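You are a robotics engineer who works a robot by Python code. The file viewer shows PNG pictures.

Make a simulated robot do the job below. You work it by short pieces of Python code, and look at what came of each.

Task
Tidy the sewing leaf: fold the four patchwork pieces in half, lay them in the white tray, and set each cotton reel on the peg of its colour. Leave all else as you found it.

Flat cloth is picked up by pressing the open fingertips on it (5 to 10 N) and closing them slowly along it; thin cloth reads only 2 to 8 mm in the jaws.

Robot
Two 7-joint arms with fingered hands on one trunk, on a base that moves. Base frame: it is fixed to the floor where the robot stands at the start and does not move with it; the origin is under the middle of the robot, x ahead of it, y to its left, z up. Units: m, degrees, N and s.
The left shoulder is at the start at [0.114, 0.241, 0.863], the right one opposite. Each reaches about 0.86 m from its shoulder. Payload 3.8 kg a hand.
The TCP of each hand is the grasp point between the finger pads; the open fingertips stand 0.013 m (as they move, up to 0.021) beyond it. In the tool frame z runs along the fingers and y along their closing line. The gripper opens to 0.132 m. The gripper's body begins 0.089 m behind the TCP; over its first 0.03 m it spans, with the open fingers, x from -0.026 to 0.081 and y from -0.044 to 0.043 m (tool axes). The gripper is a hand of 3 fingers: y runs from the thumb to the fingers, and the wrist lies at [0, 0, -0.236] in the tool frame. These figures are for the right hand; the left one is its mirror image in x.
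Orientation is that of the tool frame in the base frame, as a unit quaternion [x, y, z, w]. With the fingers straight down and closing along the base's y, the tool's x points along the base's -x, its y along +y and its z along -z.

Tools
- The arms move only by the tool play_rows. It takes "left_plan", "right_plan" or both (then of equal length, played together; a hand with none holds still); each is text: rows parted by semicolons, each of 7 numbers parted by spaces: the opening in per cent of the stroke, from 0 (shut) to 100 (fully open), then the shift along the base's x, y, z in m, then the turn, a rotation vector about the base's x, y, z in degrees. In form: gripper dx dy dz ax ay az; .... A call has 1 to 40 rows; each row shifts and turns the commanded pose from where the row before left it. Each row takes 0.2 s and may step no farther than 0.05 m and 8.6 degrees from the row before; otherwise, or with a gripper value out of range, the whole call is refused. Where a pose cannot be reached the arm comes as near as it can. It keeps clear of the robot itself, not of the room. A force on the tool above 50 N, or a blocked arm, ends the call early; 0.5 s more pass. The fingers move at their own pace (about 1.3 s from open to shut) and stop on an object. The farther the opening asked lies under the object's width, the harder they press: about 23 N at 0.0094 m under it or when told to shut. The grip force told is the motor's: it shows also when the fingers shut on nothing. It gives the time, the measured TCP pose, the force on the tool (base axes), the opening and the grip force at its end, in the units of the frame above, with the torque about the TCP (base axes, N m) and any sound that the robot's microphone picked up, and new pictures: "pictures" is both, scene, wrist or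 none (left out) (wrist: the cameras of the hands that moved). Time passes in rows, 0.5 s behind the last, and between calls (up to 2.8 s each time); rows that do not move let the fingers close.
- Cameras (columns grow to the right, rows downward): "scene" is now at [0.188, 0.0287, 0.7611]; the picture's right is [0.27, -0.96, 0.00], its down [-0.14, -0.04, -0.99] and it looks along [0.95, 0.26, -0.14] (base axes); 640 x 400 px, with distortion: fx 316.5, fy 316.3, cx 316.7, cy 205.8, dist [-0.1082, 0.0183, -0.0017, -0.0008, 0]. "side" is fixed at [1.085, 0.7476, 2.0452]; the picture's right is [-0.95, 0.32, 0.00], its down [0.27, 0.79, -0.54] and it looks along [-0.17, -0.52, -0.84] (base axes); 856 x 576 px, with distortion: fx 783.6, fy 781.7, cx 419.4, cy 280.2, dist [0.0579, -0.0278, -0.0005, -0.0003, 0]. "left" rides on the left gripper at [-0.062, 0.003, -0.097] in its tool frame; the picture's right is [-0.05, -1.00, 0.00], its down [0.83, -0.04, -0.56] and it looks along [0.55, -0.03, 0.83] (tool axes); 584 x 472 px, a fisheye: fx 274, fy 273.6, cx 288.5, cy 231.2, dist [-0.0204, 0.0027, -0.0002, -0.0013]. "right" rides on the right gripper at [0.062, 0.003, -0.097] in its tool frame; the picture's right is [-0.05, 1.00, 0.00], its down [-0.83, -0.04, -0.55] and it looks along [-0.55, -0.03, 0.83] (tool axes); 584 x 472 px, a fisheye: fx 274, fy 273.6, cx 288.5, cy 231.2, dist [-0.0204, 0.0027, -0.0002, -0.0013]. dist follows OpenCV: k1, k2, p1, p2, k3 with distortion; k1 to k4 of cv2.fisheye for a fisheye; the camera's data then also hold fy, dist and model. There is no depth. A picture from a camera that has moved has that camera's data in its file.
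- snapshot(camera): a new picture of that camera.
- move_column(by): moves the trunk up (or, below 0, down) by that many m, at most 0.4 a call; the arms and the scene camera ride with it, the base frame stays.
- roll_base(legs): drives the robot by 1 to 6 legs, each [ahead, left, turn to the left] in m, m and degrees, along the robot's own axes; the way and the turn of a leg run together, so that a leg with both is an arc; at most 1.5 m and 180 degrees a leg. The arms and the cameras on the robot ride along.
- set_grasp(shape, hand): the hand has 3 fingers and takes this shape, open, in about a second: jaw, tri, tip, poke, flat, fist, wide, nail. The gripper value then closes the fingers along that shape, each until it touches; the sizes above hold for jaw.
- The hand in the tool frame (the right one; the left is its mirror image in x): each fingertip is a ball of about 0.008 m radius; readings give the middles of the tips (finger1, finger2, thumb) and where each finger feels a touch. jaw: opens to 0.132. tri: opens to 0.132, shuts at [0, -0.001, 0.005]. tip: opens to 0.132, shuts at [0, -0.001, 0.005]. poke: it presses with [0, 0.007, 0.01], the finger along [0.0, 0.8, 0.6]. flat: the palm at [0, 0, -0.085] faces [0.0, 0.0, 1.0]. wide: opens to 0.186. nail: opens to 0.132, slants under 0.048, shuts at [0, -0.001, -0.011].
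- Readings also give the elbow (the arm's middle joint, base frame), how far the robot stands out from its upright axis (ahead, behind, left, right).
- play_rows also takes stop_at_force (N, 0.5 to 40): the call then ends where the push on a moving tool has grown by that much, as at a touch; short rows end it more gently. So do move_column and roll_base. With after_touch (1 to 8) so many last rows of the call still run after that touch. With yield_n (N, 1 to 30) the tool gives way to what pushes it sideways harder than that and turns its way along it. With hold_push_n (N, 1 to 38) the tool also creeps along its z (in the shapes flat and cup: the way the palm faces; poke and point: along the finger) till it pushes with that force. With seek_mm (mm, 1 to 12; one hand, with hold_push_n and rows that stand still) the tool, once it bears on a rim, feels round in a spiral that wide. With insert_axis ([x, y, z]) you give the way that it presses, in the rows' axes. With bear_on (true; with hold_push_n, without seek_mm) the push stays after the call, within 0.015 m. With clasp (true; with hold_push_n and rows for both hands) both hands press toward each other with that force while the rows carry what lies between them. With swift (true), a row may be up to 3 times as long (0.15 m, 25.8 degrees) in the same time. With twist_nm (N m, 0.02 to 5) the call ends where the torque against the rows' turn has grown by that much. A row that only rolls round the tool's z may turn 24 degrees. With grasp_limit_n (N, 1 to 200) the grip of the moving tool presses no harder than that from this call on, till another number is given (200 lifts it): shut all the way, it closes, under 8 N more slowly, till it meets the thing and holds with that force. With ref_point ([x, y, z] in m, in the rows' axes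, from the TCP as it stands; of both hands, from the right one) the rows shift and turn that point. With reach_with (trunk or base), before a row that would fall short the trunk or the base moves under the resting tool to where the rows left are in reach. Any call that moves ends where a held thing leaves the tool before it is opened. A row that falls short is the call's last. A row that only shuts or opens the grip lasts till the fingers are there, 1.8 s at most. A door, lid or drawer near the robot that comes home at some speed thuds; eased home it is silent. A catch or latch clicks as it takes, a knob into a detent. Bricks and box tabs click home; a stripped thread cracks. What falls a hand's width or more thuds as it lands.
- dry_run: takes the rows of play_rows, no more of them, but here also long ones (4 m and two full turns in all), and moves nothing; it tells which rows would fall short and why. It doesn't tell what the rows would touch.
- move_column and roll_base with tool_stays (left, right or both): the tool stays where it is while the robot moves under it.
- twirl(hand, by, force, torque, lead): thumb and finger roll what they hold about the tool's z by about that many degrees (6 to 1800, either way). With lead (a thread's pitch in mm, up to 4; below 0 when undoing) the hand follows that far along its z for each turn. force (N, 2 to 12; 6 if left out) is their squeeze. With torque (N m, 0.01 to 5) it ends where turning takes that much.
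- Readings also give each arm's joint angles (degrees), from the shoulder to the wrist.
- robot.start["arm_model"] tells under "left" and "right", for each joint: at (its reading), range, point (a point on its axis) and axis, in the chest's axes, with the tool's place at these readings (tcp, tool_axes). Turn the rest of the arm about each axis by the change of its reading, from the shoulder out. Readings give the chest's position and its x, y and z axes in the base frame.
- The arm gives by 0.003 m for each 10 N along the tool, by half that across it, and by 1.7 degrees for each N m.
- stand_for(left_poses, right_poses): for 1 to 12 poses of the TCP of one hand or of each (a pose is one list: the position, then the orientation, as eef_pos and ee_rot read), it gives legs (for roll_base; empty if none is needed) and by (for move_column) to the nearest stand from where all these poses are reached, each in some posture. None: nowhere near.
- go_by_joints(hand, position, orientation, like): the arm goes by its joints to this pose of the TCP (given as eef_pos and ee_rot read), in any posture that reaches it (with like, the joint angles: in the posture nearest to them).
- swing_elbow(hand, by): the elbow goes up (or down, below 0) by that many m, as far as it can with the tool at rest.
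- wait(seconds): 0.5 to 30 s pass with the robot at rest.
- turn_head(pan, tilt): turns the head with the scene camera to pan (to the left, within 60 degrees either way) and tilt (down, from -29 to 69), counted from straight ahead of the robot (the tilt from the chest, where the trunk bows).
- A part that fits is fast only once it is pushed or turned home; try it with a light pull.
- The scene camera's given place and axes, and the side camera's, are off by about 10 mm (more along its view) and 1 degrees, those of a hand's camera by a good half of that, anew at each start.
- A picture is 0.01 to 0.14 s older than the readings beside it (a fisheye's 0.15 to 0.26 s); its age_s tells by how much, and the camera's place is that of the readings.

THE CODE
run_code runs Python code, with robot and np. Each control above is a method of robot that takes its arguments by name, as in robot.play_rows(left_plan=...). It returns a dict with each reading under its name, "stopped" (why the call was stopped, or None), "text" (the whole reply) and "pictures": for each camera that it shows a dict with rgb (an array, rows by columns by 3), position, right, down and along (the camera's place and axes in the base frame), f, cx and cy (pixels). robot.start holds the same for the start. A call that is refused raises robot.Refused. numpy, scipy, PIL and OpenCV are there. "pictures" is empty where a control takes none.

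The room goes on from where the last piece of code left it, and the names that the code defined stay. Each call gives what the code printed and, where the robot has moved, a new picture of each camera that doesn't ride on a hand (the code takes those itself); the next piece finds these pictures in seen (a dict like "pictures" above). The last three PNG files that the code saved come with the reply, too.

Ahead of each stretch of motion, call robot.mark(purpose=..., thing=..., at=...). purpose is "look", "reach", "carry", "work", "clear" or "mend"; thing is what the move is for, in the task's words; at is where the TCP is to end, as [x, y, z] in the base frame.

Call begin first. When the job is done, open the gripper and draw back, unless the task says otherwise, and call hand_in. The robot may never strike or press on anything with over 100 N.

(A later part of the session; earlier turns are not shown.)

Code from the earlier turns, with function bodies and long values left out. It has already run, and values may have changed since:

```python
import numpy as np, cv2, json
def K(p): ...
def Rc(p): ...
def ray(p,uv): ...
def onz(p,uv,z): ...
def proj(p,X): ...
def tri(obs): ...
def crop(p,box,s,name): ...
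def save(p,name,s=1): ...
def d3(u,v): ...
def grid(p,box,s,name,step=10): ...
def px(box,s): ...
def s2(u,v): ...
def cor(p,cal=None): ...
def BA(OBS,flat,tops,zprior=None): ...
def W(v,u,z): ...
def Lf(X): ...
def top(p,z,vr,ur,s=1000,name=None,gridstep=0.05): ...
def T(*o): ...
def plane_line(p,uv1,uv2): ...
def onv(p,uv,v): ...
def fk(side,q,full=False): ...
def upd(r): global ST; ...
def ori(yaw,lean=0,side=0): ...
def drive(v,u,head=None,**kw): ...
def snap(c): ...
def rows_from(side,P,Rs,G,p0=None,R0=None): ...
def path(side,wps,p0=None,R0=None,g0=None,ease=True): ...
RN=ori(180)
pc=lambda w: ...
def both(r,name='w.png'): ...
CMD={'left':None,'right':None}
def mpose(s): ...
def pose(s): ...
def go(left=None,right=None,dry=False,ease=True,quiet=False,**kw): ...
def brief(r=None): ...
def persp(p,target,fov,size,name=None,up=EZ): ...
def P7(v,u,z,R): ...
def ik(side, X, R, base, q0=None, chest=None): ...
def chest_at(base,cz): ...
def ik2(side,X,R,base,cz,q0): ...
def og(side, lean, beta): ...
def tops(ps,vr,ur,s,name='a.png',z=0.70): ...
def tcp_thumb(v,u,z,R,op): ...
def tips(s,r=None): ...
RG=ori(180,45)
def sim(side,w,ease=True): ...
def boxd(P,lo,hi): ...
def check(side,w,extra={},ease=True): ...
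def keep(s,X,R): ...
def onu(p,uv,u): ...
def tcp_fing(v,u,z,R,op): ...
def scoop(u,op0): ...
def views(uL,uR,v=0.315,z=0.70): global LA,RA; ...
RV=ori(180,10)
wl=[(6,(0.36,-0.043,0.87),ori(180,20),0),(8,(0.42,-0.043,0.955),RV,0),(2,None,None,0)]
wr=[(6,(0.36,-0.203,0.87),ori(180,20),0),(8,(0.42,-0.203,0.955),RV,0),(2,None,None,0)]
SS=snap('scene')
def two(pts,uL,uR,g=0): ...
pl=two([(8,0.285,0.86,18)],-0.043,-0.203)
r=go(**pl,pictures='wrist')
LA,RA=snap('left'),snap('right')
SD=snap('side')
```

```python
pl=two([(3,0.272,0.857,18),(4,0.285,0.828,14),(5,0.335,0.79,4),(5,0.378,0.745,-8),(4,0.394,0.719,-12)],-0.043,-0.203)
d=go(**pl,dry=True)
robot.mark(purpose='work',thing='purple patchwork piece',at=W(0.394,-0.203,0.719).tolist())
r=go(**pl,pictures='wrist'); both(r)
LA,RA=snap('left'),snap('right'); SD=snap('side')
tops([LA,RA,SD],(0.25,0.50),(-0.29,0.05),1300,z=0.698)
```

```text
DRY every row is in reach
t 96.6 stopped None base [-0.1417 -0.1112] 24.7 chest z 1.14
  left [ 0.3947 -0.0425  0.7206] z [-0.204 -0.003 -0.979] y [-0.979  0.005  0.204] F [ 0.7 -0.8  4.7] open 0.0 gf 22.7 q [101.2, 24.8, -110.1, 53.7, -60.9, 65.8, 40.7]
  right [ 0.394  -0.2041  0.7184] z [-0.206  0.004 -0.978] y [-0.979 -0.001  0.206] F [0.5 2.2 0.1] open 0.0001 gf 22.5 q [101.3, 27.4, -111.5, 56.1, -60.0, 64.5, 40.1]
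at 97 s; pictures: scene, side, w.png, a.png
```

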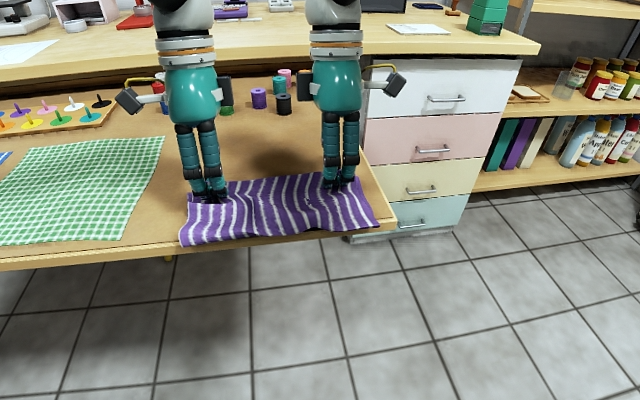

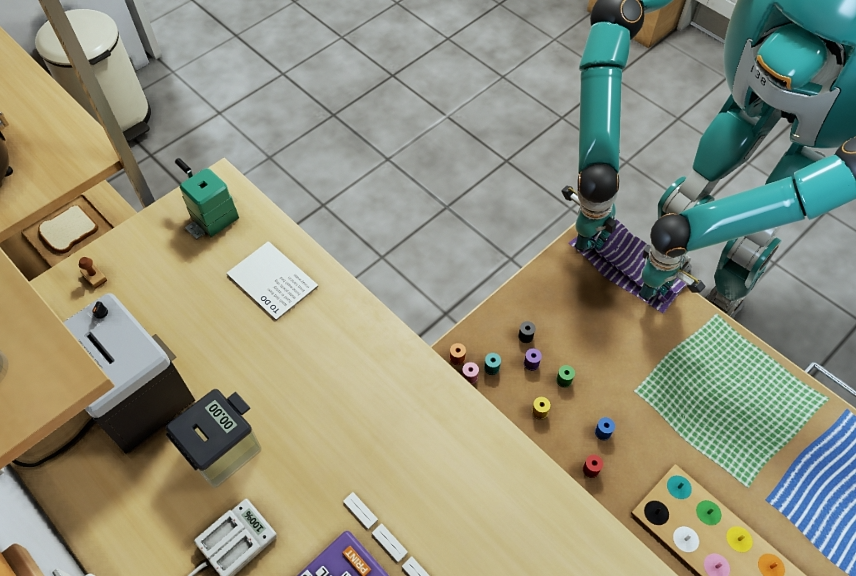

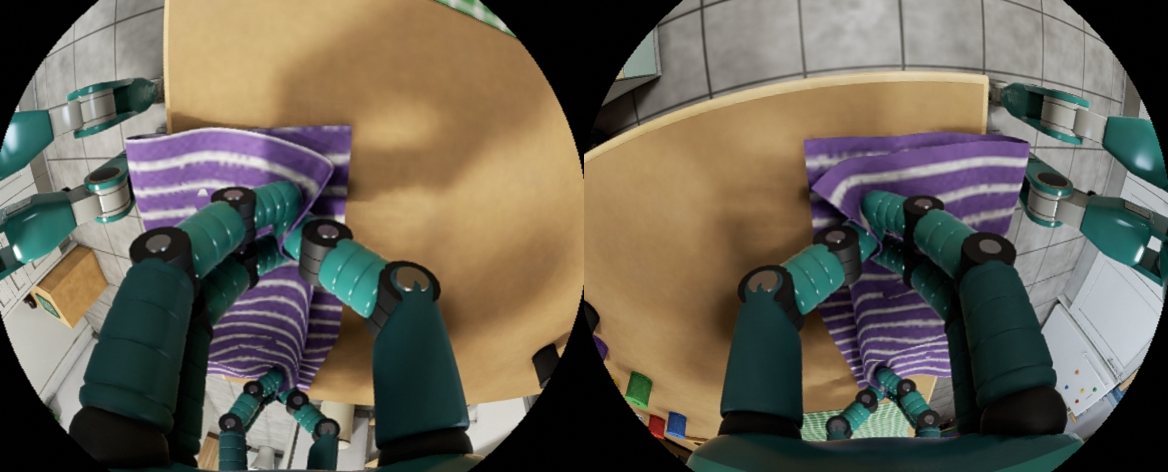

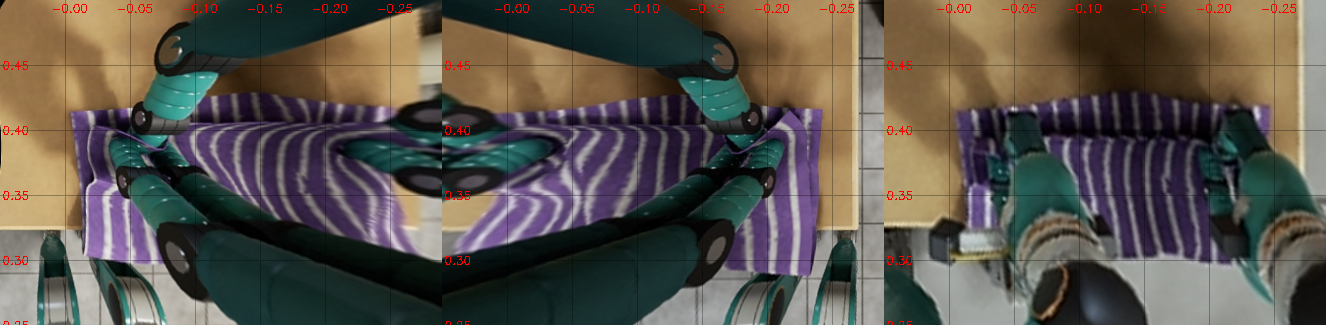

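```python
RE=ori(180,-12)
wl=[(3,(0.406,-0.041,0.724),RE,0)]; wr=[(3,(0.402,-0.205,0.723),RE,0)]
go(left=wl,right=wr,quiet=True)
robot.mark(purpose='clear',thing='purple patchwork piece',at=W(0.41,-0.205,0.79).tolist())
r=go(left=[(3,(0.412,-0.041,0.731),RE,35),(7,(0.42,-0.041,0.795),RN,50)],right=[(3,(0.408,-0.205,0.730),RE,35),(7,(0.42,-0.205,0.795),RN,50)],pictures='wrist'); both(r)
LA,RA=snap('left'),snap('right'); SD=snap('side'); SS=snap('scene')
tops([SS,SD],(0.25,0.50),(-0.29,0.05),1900,z=0.70)
```

```text
t 103.6 stopped None base [-0.1417 -0.1112] 24.7 chest z 1.1395
  left [ 0.4199 -0.0412  0.7954] z [ 0.003 -0.001 -1.   ] y [-1.     0.003 -0.003] F [-0.2 -0.   0.9] open 0.0653 gf 0.0 q [113.7, 33.8, -114.2, 72.9, -67.1, 56.9, 53.4]
  right [ 0.4212 -0.2069  0.7956] z [ 0.  0. -1.] y [-1.    -0.003  0.   ] F [ 0.2 -0.8  0. ] open 0.0658 gf 0.0 q [114.0, 36.1, -115.6, 74.4, -66.5, 55.9, 52.3]
at 104 s; pictures: scene, side, w.png, a.png
```

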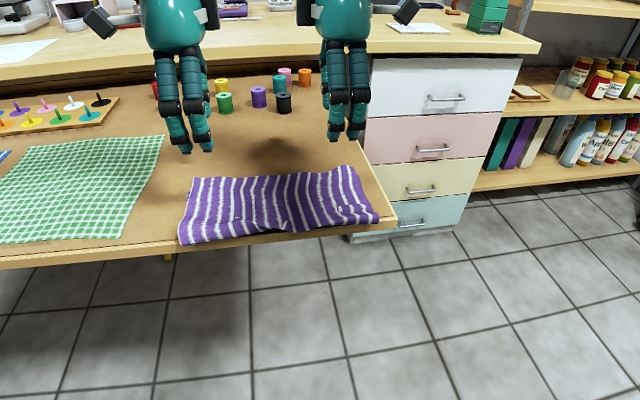

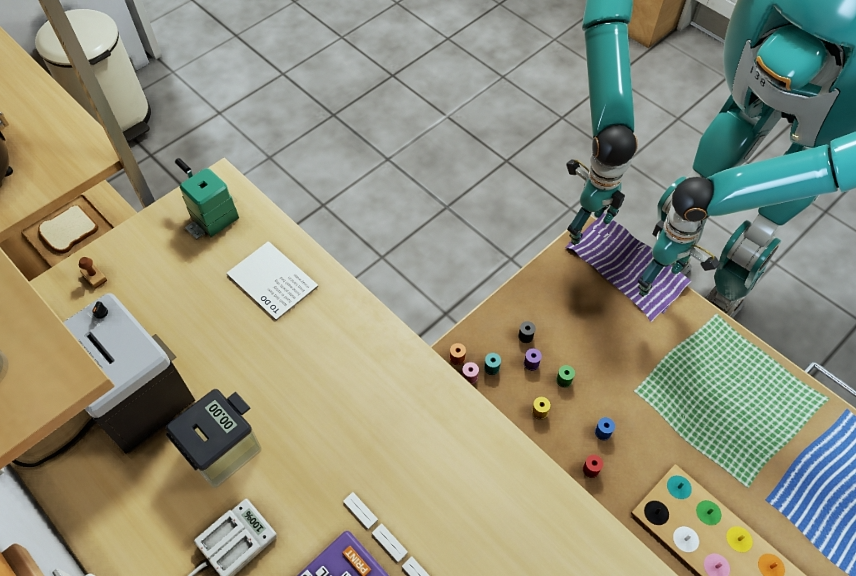

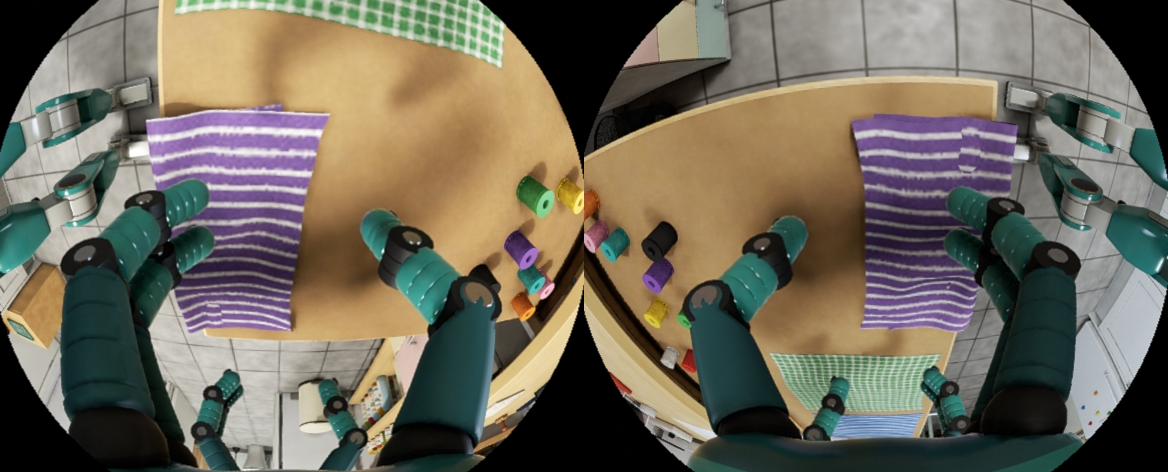

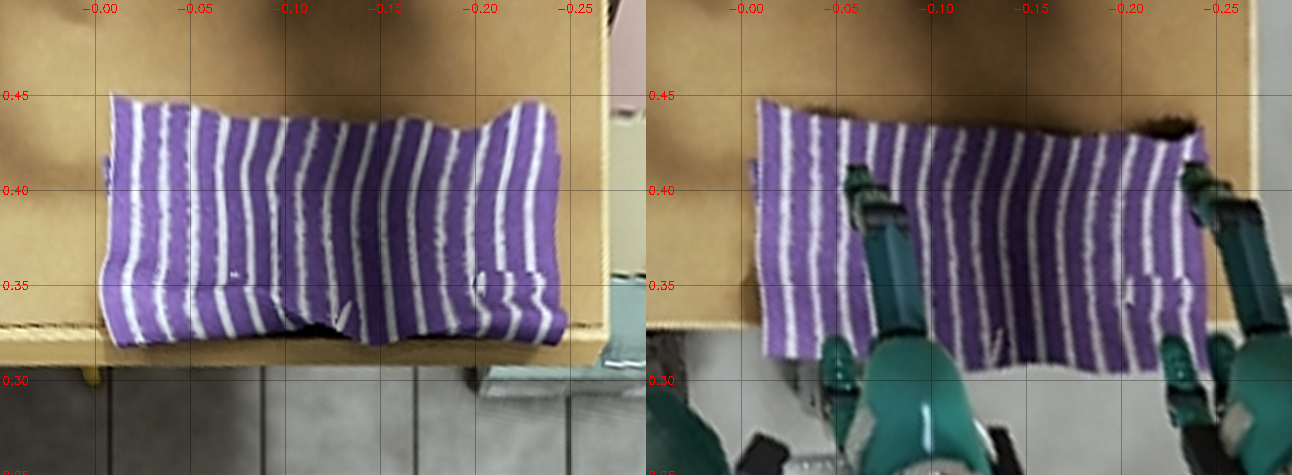

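```python
robot.mark(purpose='reach',thing='green patchwork piece',at=W(0.42,0.04,0.795).tolist())
drive(-0.14,0.14); CMD.update(left=None,right=None); brief()
LA,RA=snap('left'),snap('right'); SS=snap('scene')
tops([LA,RA],(0.26,0.62),(-0.03,0.42),1450,z=0.6975)
```

```text
t 106.5 stopped None base [-0.1372  0.1351] 24.3 chest z 1.1389
  left [0.4209 0.206  0.7949] z [ 0.006 -0.001 -1.   ] y [-1.     0.01  -0.006] F [-0.7 -0.5  0.1] open 0.0654 gf 0.1 q [113.7, 33.8, -114.2, 72.8, -67.1, 56.9, 53.4]
  right [0.4216 0.0408 0.7939] z [-0.002 -0.001 -1.   ] y [-1.     0.005  0.002] F [ 0.7 -0.6 -0.4] open 0.0659 gf 0.0 q [114.0, 36.0, -115.6, 74.3, -66.4, 56.0, 52.2]
at 106 s; pictures: scene, side, a.png
```

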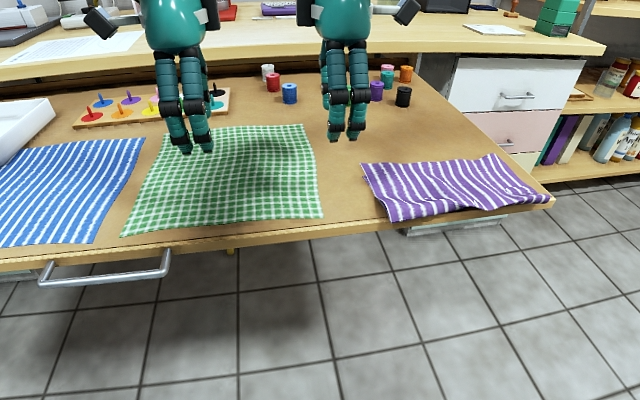

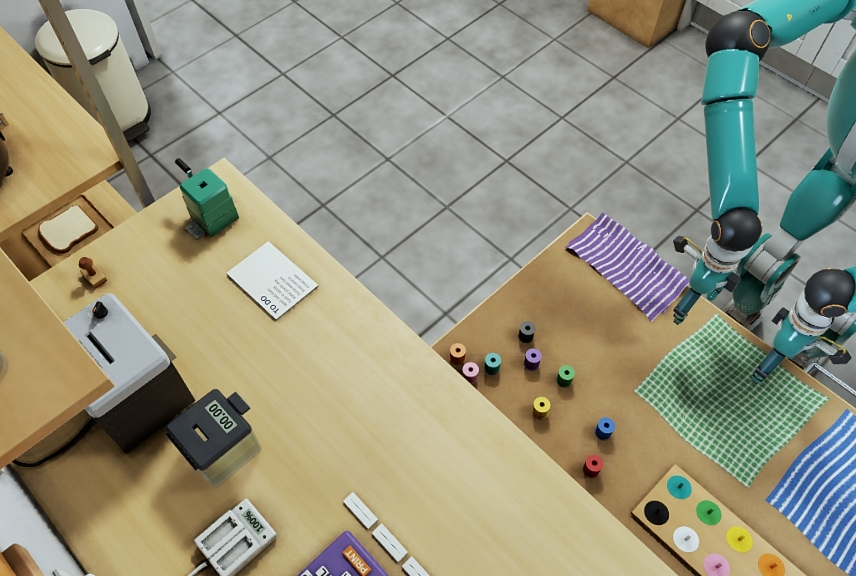

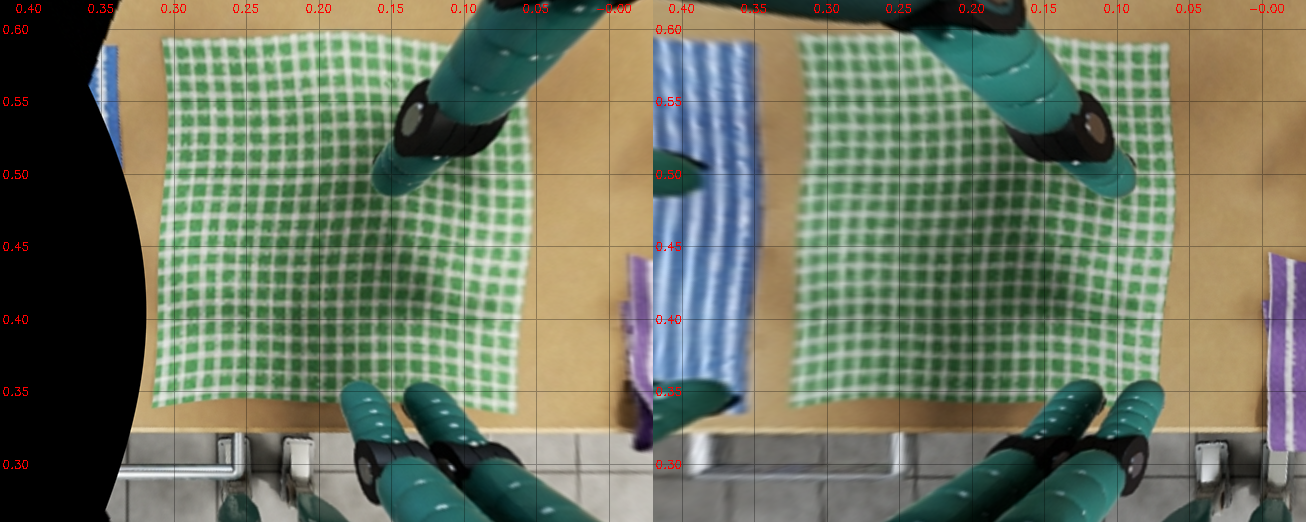

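```python
OP=0.074
def land(v,u): return [(10,tcp_thumb(v-0.001,u,0.787,RG,OP),RG,pc(OP)),(7,tcp_thumb(v,u,0.712,RG,OP),RG,pc(OP))]
def drag(v,u,du,zp=0.6995,n=9): return [(4,tcp_thumb(v,u,zp,RG,OP),RG,None),(n,tcp_thumb(0.325,u+du*1.06,zp,RG,OP),RG,None),(3,tcp_thumb(0.321,u+du,0.7085,RG,OP),RG,None)]
wl=land(0.366,0.222); wr=land(0.360,0.086)
check('left',wl); check('right',wr)
d=go(left=wl,right=wr,dry=True)
assert 'every row' in d['text']
robot.mark(purpose='reach',thing='green patchwork piece',at=W(*wr[-1][1]).tolist())
r=go(left=wl,right=wr); print(tips('left'),tips('right'))
wl=drag(0.366,0.222,-0.05,n=11); wr=drag(0.360,0.086,-0.05,n=11)
d=go(left=wl,right=wr,dry=True)
assert 'every row' in d['text']
robot.mark(purpose='work',thing='green patchwork piece',at=W(*wr[-1][1]).tolist())
r=go(left=wl,right=wr,pictures='wrist'); both(r); print(tips('left'),tips('right'))
views(0.172,0.036)
```

```text
left rows 17 max step 0.015 6.6 {('fing', 'leaf'): (0.0114, 12), ('fing', 'handle'): (0.004, 12), ('thumb', 'leaf'): (0.0046, 16)}
right rows 17 max step 0.016 6.7 {('fing', 'leaf'): (0.0174, 12), ('thumb', 'leaf'): (0.0047, 16)}
DRY every row is in reach
t 110.2 stopped None base [-0.1373  0.1355] 24.3 chest z 1.1385
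  left [0.332  0.2223 0.6826] z [ 0.705  0.002 -0.709] y [-0.709 -0.002 -0.705] F [ 0.2 -0.7  0.2] open 0.0737 gf 0.1 q [99.4, 26.7, -129.5, 108.8, -163.3, 73.4, 144.9]
  right [0.3247 0.085  0.6824] z [ 0.709  0.    -0.705] y [-0.705 -0.001 -0.709] F [ 0.1 -0.4  0. ] open 0.0735 gf 0.0 q [100.8, 19.7, -128.5, 105.7, -158.5, 74.7, 145.6]
[[0.3055 0.2348 0.6471]
 [0.3033 0.2098 0.6481]
 [0.3679 0.2219 0.7121]] [[0.2968 0.0724 0.6475]
 [0.2972 0.0969 0.6478]
 [0.3601 0.0852 0.7118]]
DRY every row is in reach
t 114.2 stopped None base [-0.1373  0.1354] 24.3 chest z 1.1383
  left [0.2868 0.1725 0.6805] z [ 0.705  0.002 -0.709] y [-0.709 -0.002 -0.705] F [-0.2  1.  -0.5] open 0.067 gf 0.0 q [97.7, 17.7, -126.4, 109.0, -158.7, 81.7, 146.3]
  right [0.2859 0.0376 0.6802] z [ 0.71  -0.    -0.704] y [-0.704 -0.    -0.71 ] F [-0.3  0.9  0.1] open 0.0702 gf 0.1 q [101.5, 21.1, -136.6, 115.1, -163.9, 79.8, 155.4]
[[0.2603 0.185  0.645 ]
 [0.2581 0.16   0.646 ]
 [0.3178 0.1723 0.7062]] [[0.258  0.0251 0.6453]
 [0.2584 0.0496 0.6456]
 [0.3181 0.0374 0.708 ]]
at 114 s; pictures: scene, side, w.png, a.png
```

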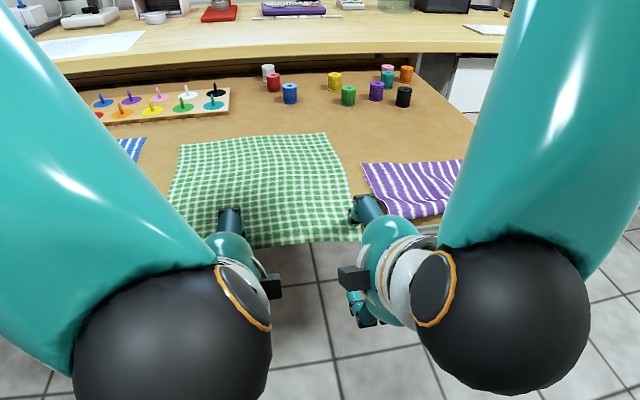

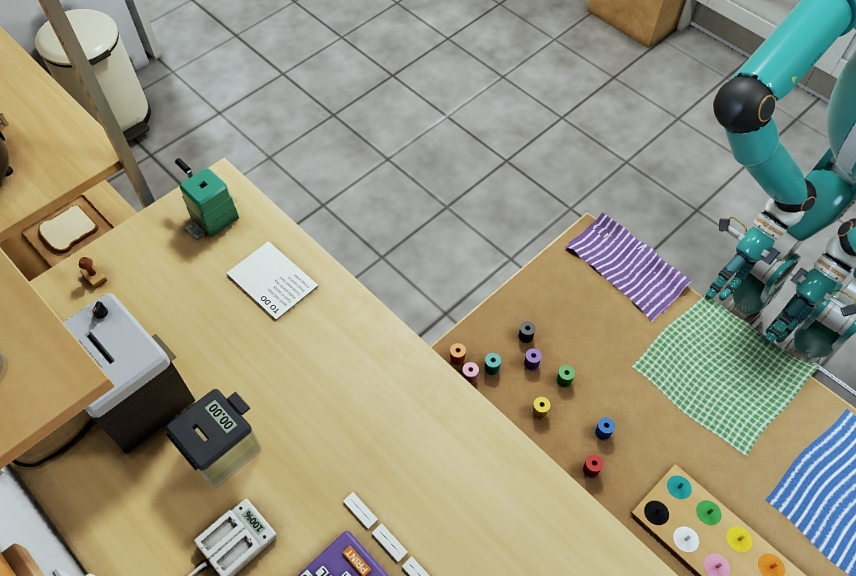

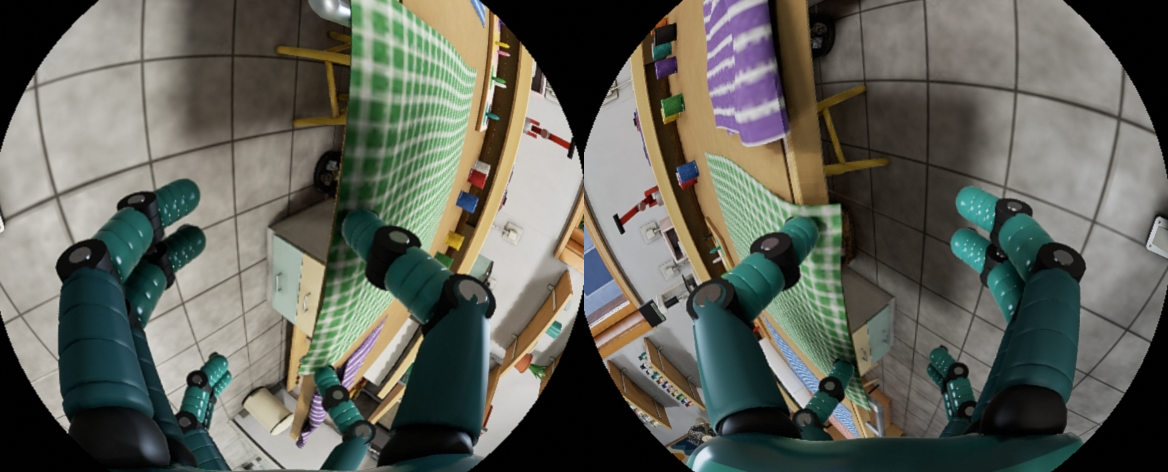

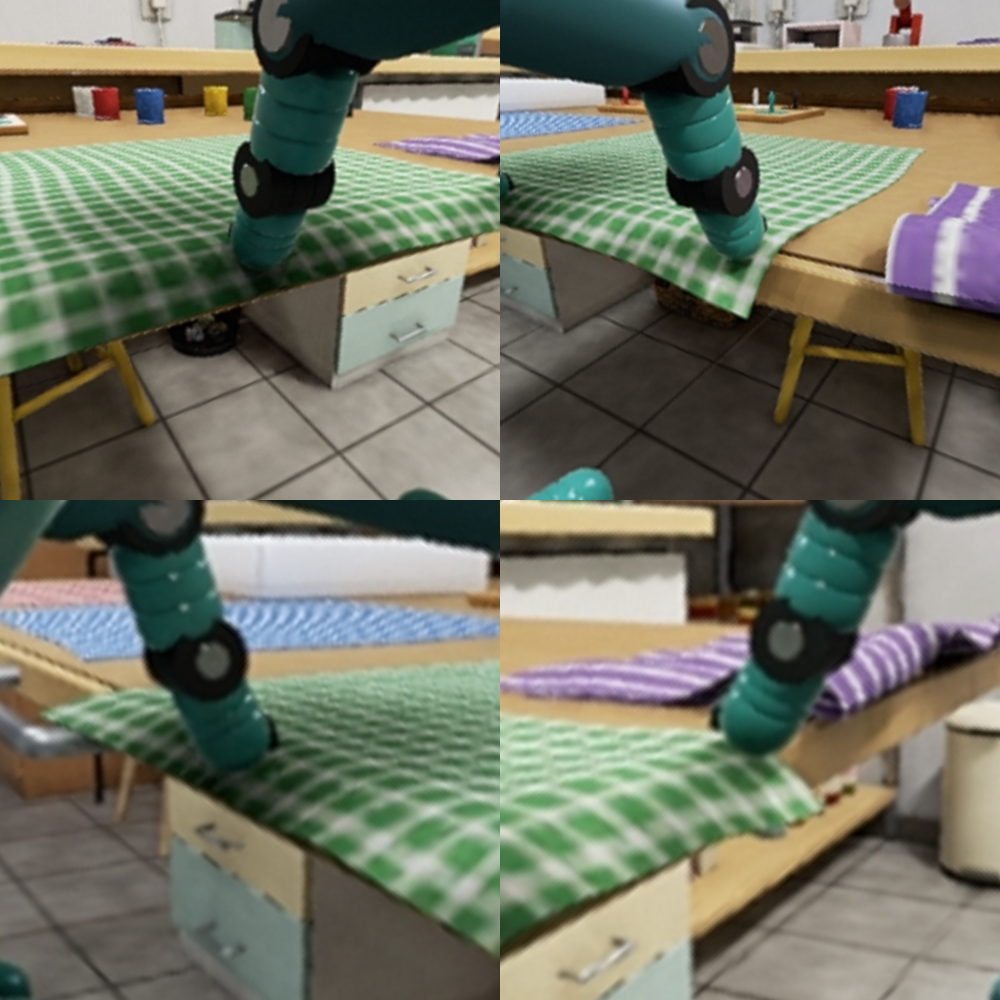

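```python
SS=snap('scene')
print(T((RA,(257,205)),(LA,(301,371))))
def lip(pa,uva,pb,uvb,n=5):
    # points of an edge seen in two pictures: for each pixel in pa find the closest crossing with the polyline in pb
    qa,qb=cor(pa),cor(pb); uvb=np.array(uvb,float); t=np.linspace(0,len(uvb)-1,400); B=np.c_[np.interp(t,range(len(uvb)),uvb[:,0]),np.interp(t,range(len(uvb)),uvb[:,1])]
    for uv in uva:
        d=ray(qa,uv)[0]; s=np.linspace(0.04,0.4,1500); X=qa['position']+s[:,None]*d; pr=proj(qb,X)
        D=np.linalg.norm(pr[:,None]-B[None],axis=2).min(1); i=D.argmin(); print(uv,Lf(X[i]),round(D[i],1))
crop(SS,(230,210,380,260),8,'a.png'); crop(LA,(280,0,420,400),3,'b.png')
for z in (0.688,0.693): print(z,Lf(onz(cor(LA),[(352,20),(350,100),(343,170),(335,230),(322,290)],z)).round(3).tolist())
for z in (0.688,0.693): print(z,Lf(onz(cor(RA),[(257,205),(260,250),(264,300)],z)).round(3).tolist())
```

```text
(array([0.3027, 0.0301, 0.6858]), [array([-3.7,  0.6]), array([-2.2, -0.3])])
0.688 [[0.306, 0.254, 0.688], [0.309, 0.222, 0.688], [0.31, 0.192, 0.688], [0.311, 0.162, 0.688], [0.309, 0.123, 0.688]]
0.693 [[0.298, 0.252, 0.693], [0.301, 0.223, 0.693], [0.302, 0.195, 0.693], [0.303, 0.168, 0.693], [0.301, 0.132, 0.693]]
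0.688 [[0.297, 0.027, 0.688], [0.299, 0.053, 0.688], [0.303, 0.093, 0.688]]
0.693 [[0.29, 0.022, 0.693], [0.292, 0.046, 0.693], [0.296, 0.083, 0.693]]
at 114 s; pictures: a.png, b.png
```

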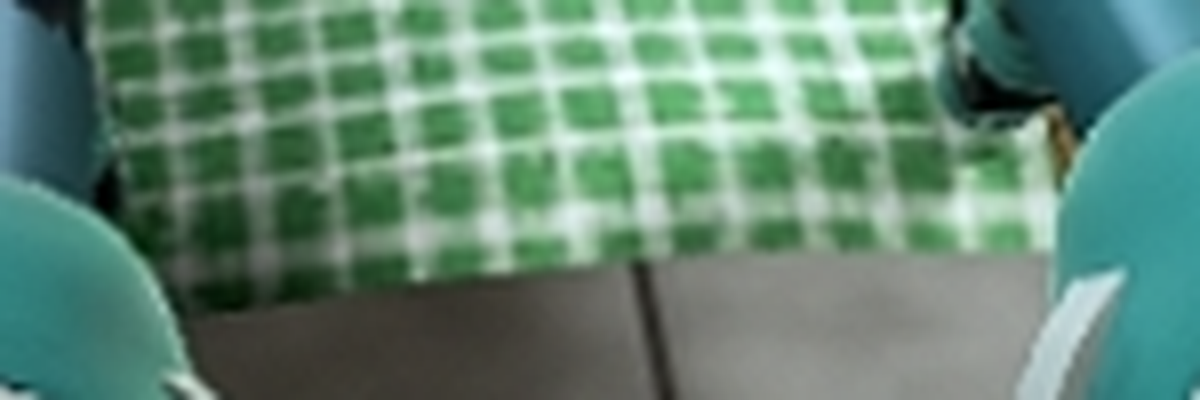

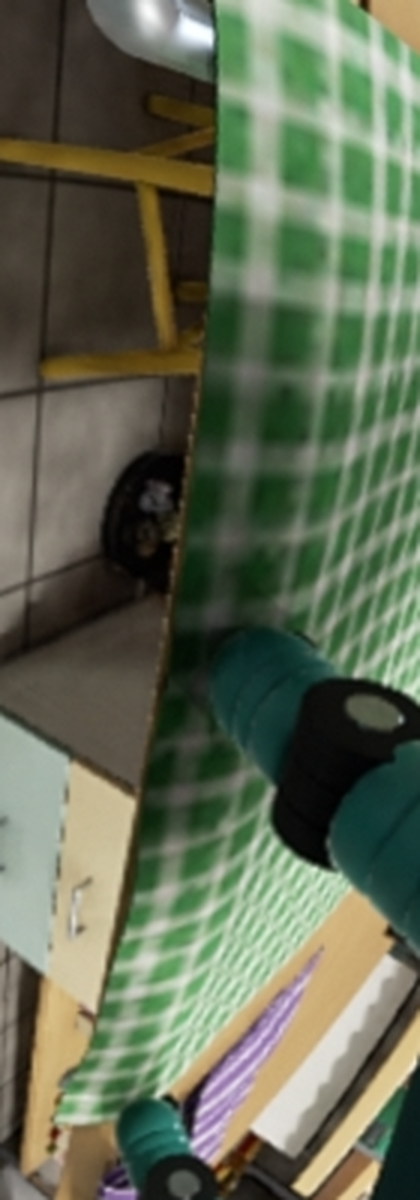

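```python
def scoop2(u0,u,vf,zl=0.666):
    o=(0.716-zl)/0.707-0.0165
    return [(2,tcp_thumb(0.325,u0+(u-u0)*0.15,0.716,RG,0.068),RG,pc(0.068)),(6,tcp_fing(vf+0.003,u,zl,RG,o),RG,pc(o)),(5,tcp_fing(vf,u,0.693,RG,0.014),RG,pc(0.014)),(2,tcp_fing(vf,u,0.697,RG,0.0),RG,0),(1,None,None,0)]
wl=scoop2(0.172,0.221,0.309); wr=scoop2(0.036,0.067,0.306)
check('left',wl); check('right',wr)
robot.mark(purpose='reach',thing='green patchwork piece',at=W(*wr[-2][1]).tolist())
r=go(left=wl,right=wr,pictures='wrist'); both(r); print(tips('left'),tips('right'))
views(0.221,0.067)
```

```text
left rows 16 max step 0.013 0.0 {('fing', 'leaf'): (0.0018, 9), ('fing', 'handle'): (0.005, 15), ('thumb', 'leaf'): (0.002, 15)}
right rows 16 max step 0.011 0.0 {('fing', 'leaf'): (0.0045, 9), ('thumb', 'leaf'): (0.0027, 15)}
t 118.0 stopped None base [-0.1373  0.1355] 24.3 chest z 1.1386
  left [0.3114 0.2204 0.7075] z [ 0.705  0.002 -0.709] y [-0.709 -0.002 -0.705] F [0.4 0.6 0.8] open 0.0005 gf 0.1 q [102.5, 27.0, -129.7, 115.8, -161.7, 77.9, 146.9]
  right [0.3078 0.0671 0.7068] z [ 0.709  0.002 -0.706] y [-0.706 -0.001 -0.709] F [ 0.4 -0.5  0. ] open 0.0 gf 0.1 q [102.1, 24.2, -127.6, 114.2, -159.9, 79.3, 145.6]
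[[0.3109 0.2323 0.6982]
 [0.3085 0.209  0.6984]
 [0.3209 0.2203 0.7115]] [[0.3085 0.0553 0.6991]
 [0.3086 0.0792 0.699 ]
 [0.3183 0.0673 0.7098]]
at 119 s; pictures: scene, side, w.png, a.png
```

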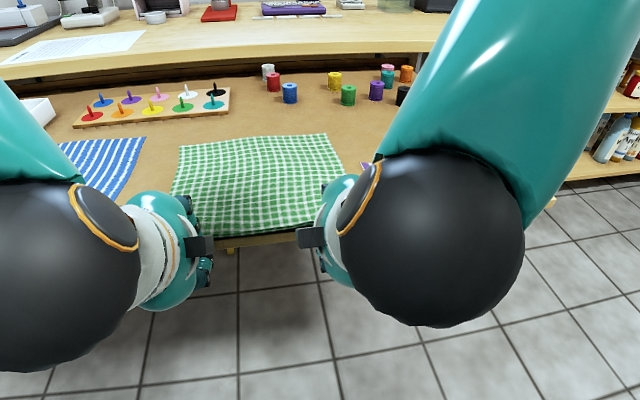

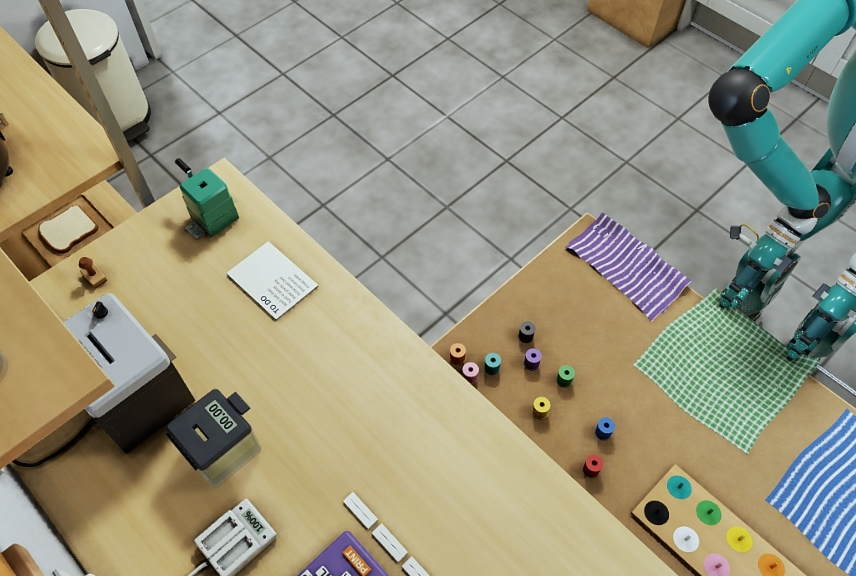

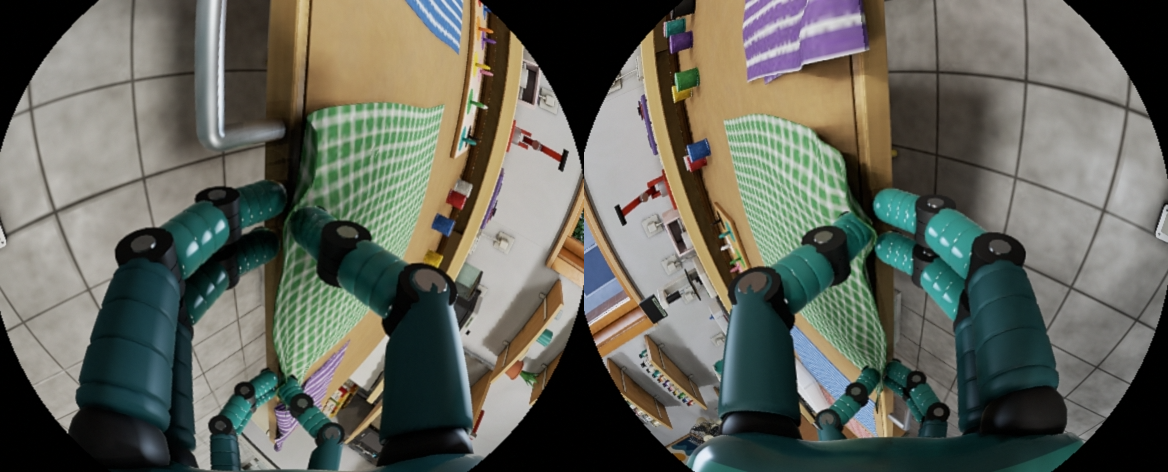

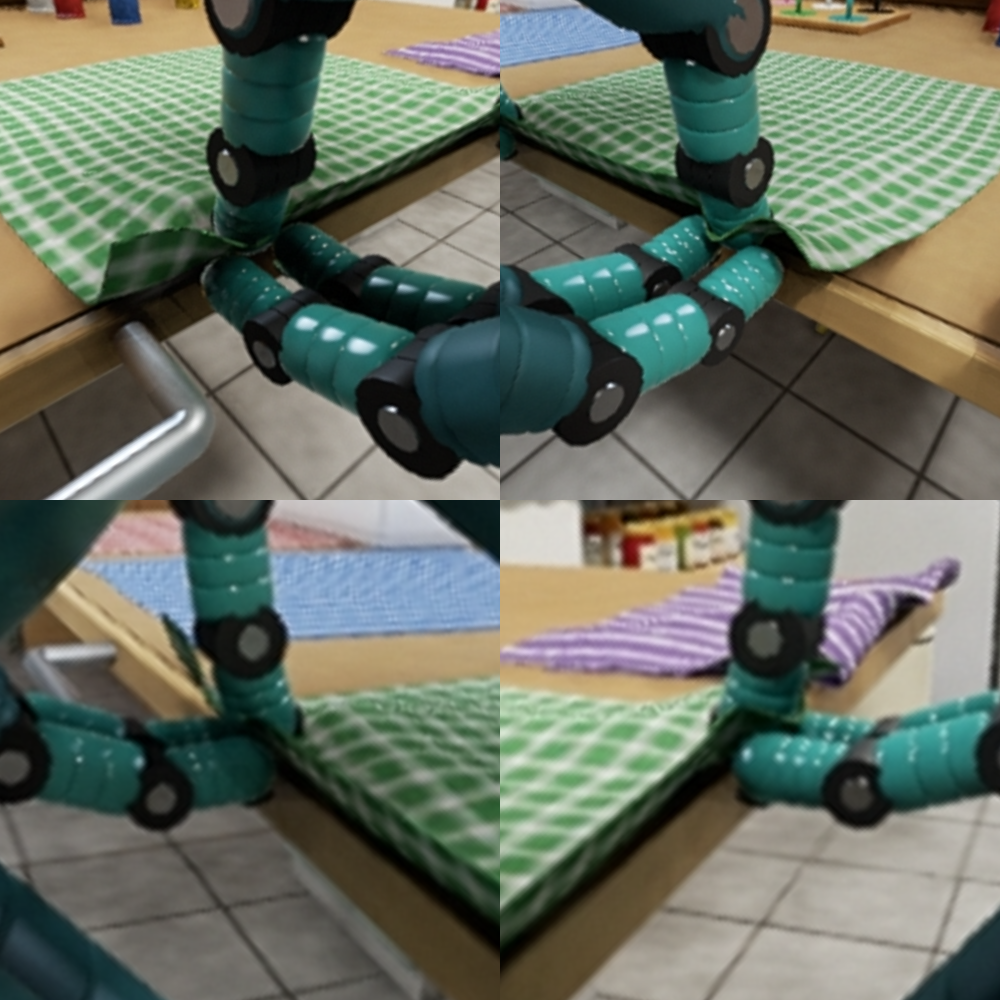

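```python
def two2(pts,g=0):
    return dict(left=[(n,(v,uL,z),ori(180,le),g) for n,v,uL,uR,z,le in pts],right=[(n,(v,uR,z),ori(180,le),g) for n,v,uL,uR,z,le in pts])
pl=two2([(3,0.308,0.219,0.069,0.714,45),(6,0.295,0.212,0.062,0.785,32),(8,0.272,0.206,0.056,0.858,18)])
d=go(**pl,dry=True); assert 'every row' in d['text']
robot.mark(purpose='work',thing='green patchwork piece',at=W(0.272,0.056,0.858).tolist())
r=go(**pl,pictures='wrist'); both(r)
LA,RA=snap('left'),snap('right'); SD=snap('side')
tops([LA,RA,SD],(0.28,0.52),(-0.04,0.30),1300,z=0.698)
```

```text
DRY every row is in reach
t 122.7 stopped None base [-0.1373  0.1354] 24.3 chest z 1.1397
  left [0.2727 0.2041 0.8582] z [ 0.308 -0.001 -0.951] y [-0.951 -0.001 -0.308] F [ 1.5  0.5 -0.3] open 0.0005 gf 23.7 q [130.0, 43.7, -118.9, 127.6, -109.9, 53.4, 116.2]
  right [0.2718 0.0572 0.8586] z [ 0.309  0.005 -0.951] y [-0.951 -0.003 -0.31 ] F [ 0.3 -0.  -0.1] open 0.0 gf 23.2 q [128.6, 45.2, -117.8, 128.3, -111.1, 54.7, 115.4]
at 123 s; pictures: scene, side, w.png, a.png
```

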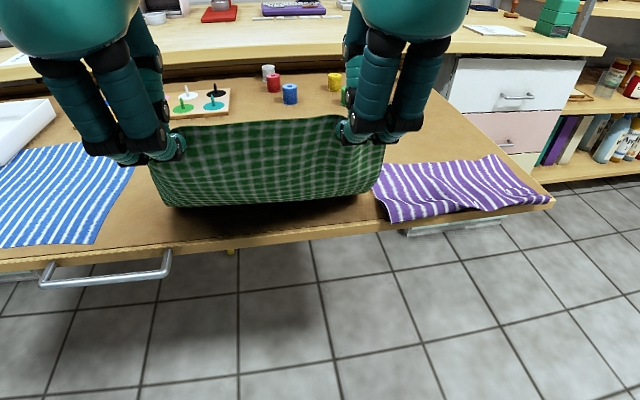

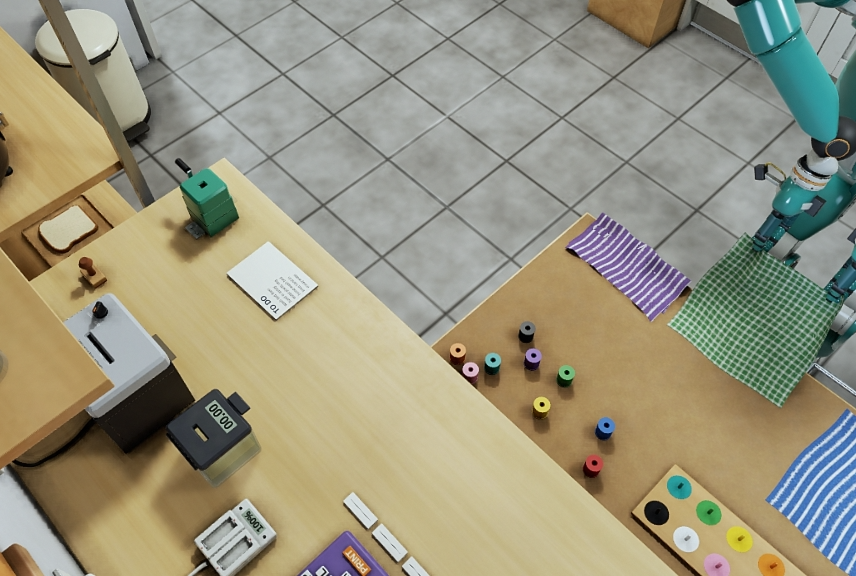

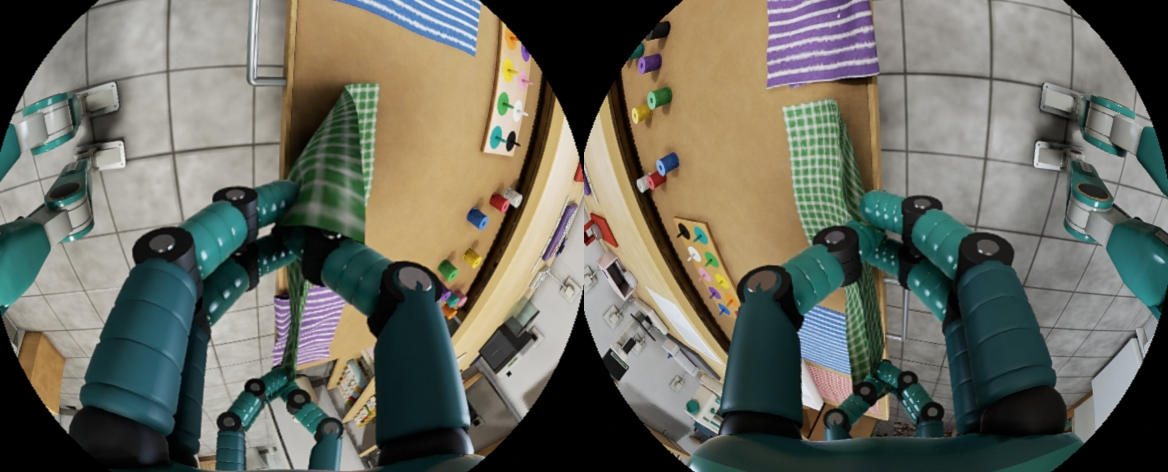

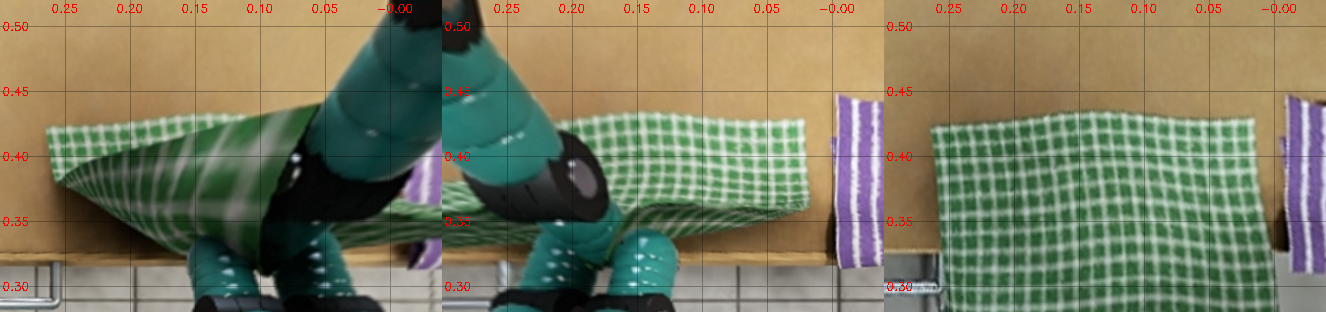

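```python
pl=two2([(3,0.256,0.207,0.057,0.857,18),(4,0.272,0.208,0.058,0.826,14),(5,0.325,0.209,0.059,0.79,4),(5,0.370,0.210,0.059,0.748,-8),(4,0.386,0.210,0.059,0.724,-12)])
d=go(**pl,dry=True); assert 'every row' in d['text']
robot.mark(purpose='work',thing='green patchwork piece',at=W(0.386,0.059,0.724).tolist())
r=go(**pl,pictures='wrist'); both(r)
LA,RA=snap('left'),snap('right'); SD=snap('side')
tops([LA,RA,SD],(0.25,0.50),(-0.04,0.30),1300,z=0.698)
```

```text
DRY every row is in reach
t 127.7 stopped None base [-0.1373  0.1354] 24.3 chest z 1.1392
  left [0.3874 0.2107 0.725 ] z [-0.207 -0.001 -0.978] y [-0.978  0.002  0.207] F [-0.2 -2.   0.2] open 0.0005 gf 23.0 q [101.6, 27.9, -108.5, 59.3, -63.7, 65.7, 44.2]
  right [0.3847 0.06   0.7249] z [-0.203  0.004 -0.979] y [-0.979 -0.004  0.203] F [-0.3  2.  -0.7] open 0.0 gf 22.6 q [101.3, 28.0, -107.3, 59.7, -64.9, 65.9, 44.6]
at 128 s; pictures: scene, side, w.png, a.png
```

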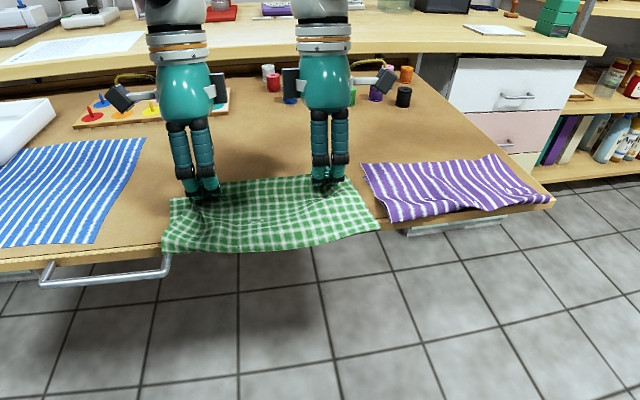

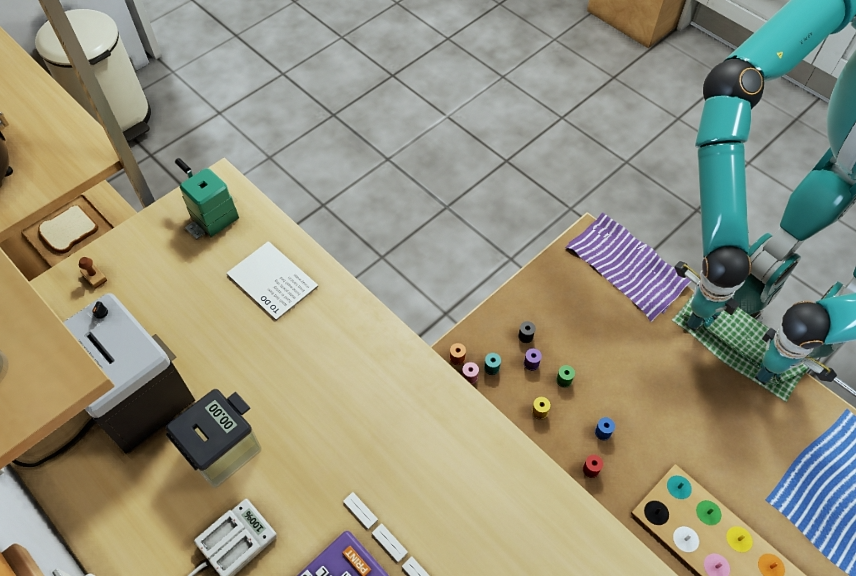

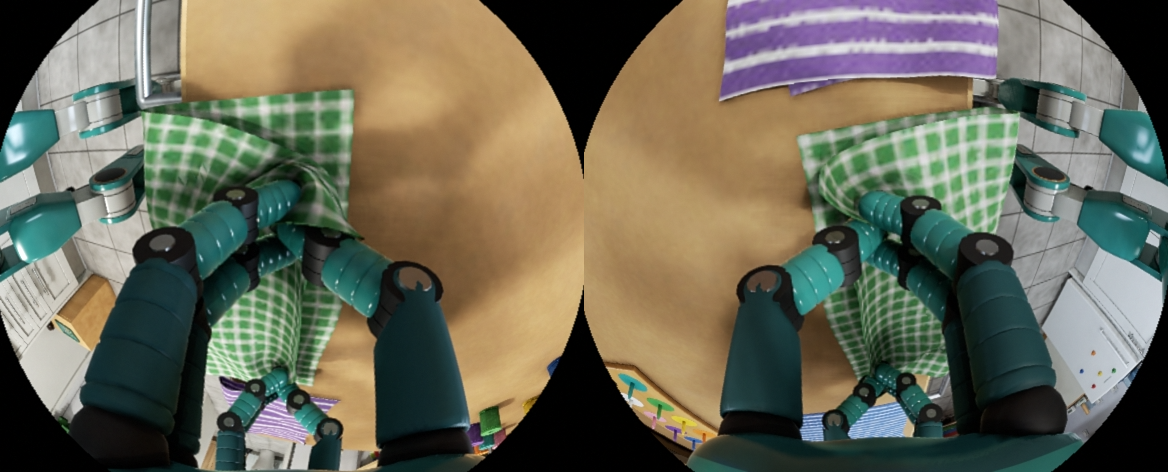

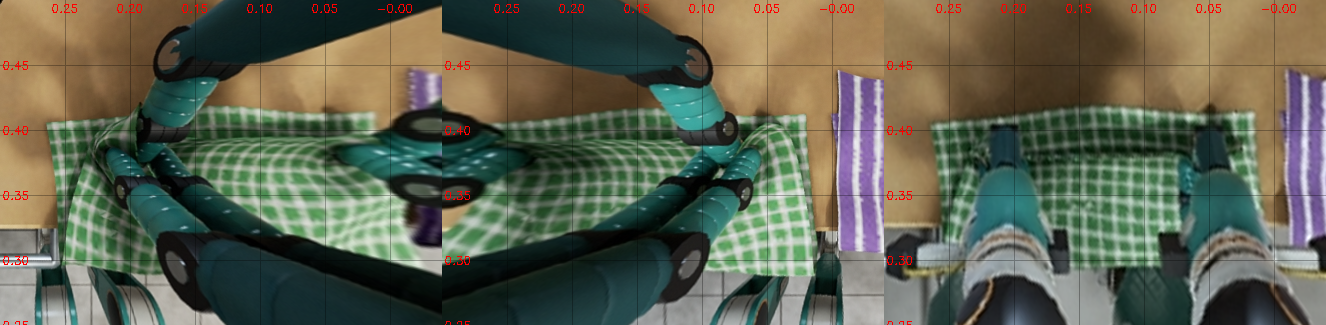

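```python
robot.mark(purpose='clear',thing='green patchwork piece',at=W(0.41,0.06,0.795).tolist())
r=go(left=[(4,(0.386,0.210,0.731),RE,30),(7,(0.41,0.21,0.795),RN,50)],right=[(4,(0.386,0.059,0.731),RE,30),(7,(0.41,0.055,0.795),RN,50)],pictures='wrist'); both(r)
LA,RA=snap('left'),snap('right'); SD=snap('side'); SS=snap('scene')
tops([SS,SD],(0.25,0.50),(-0.04,0.30),1900,z=0.70)
```

```text
t 131.0 stopped None base [-0.1373  0.1355] 24.3 chest z 1.1383
  left [0.4086 0.2106 0.7952] z [ 0.002  0.001 -1.   ] y [-1.     0.    -0.002] F [ 0.7  0.2 -0.9] open 0.0655 gf 0.1 q [113.1, 36.0, -112.3, 77.0, -70.5, 57.3, 57.0]
  right [0.4101 0.055  0.7945] z [ 0.001 -0.002 -1.   ] y [-1.    -0.003 -0.001] F [ 0.4  0.4 -0.1] open 0.0654 gf 0.0 q [112.6, 36.4, -111.4, 77.1, -71.4, 58.0, 56.6]
at 131 s; pictures: scene, side, w.png, a.png
```

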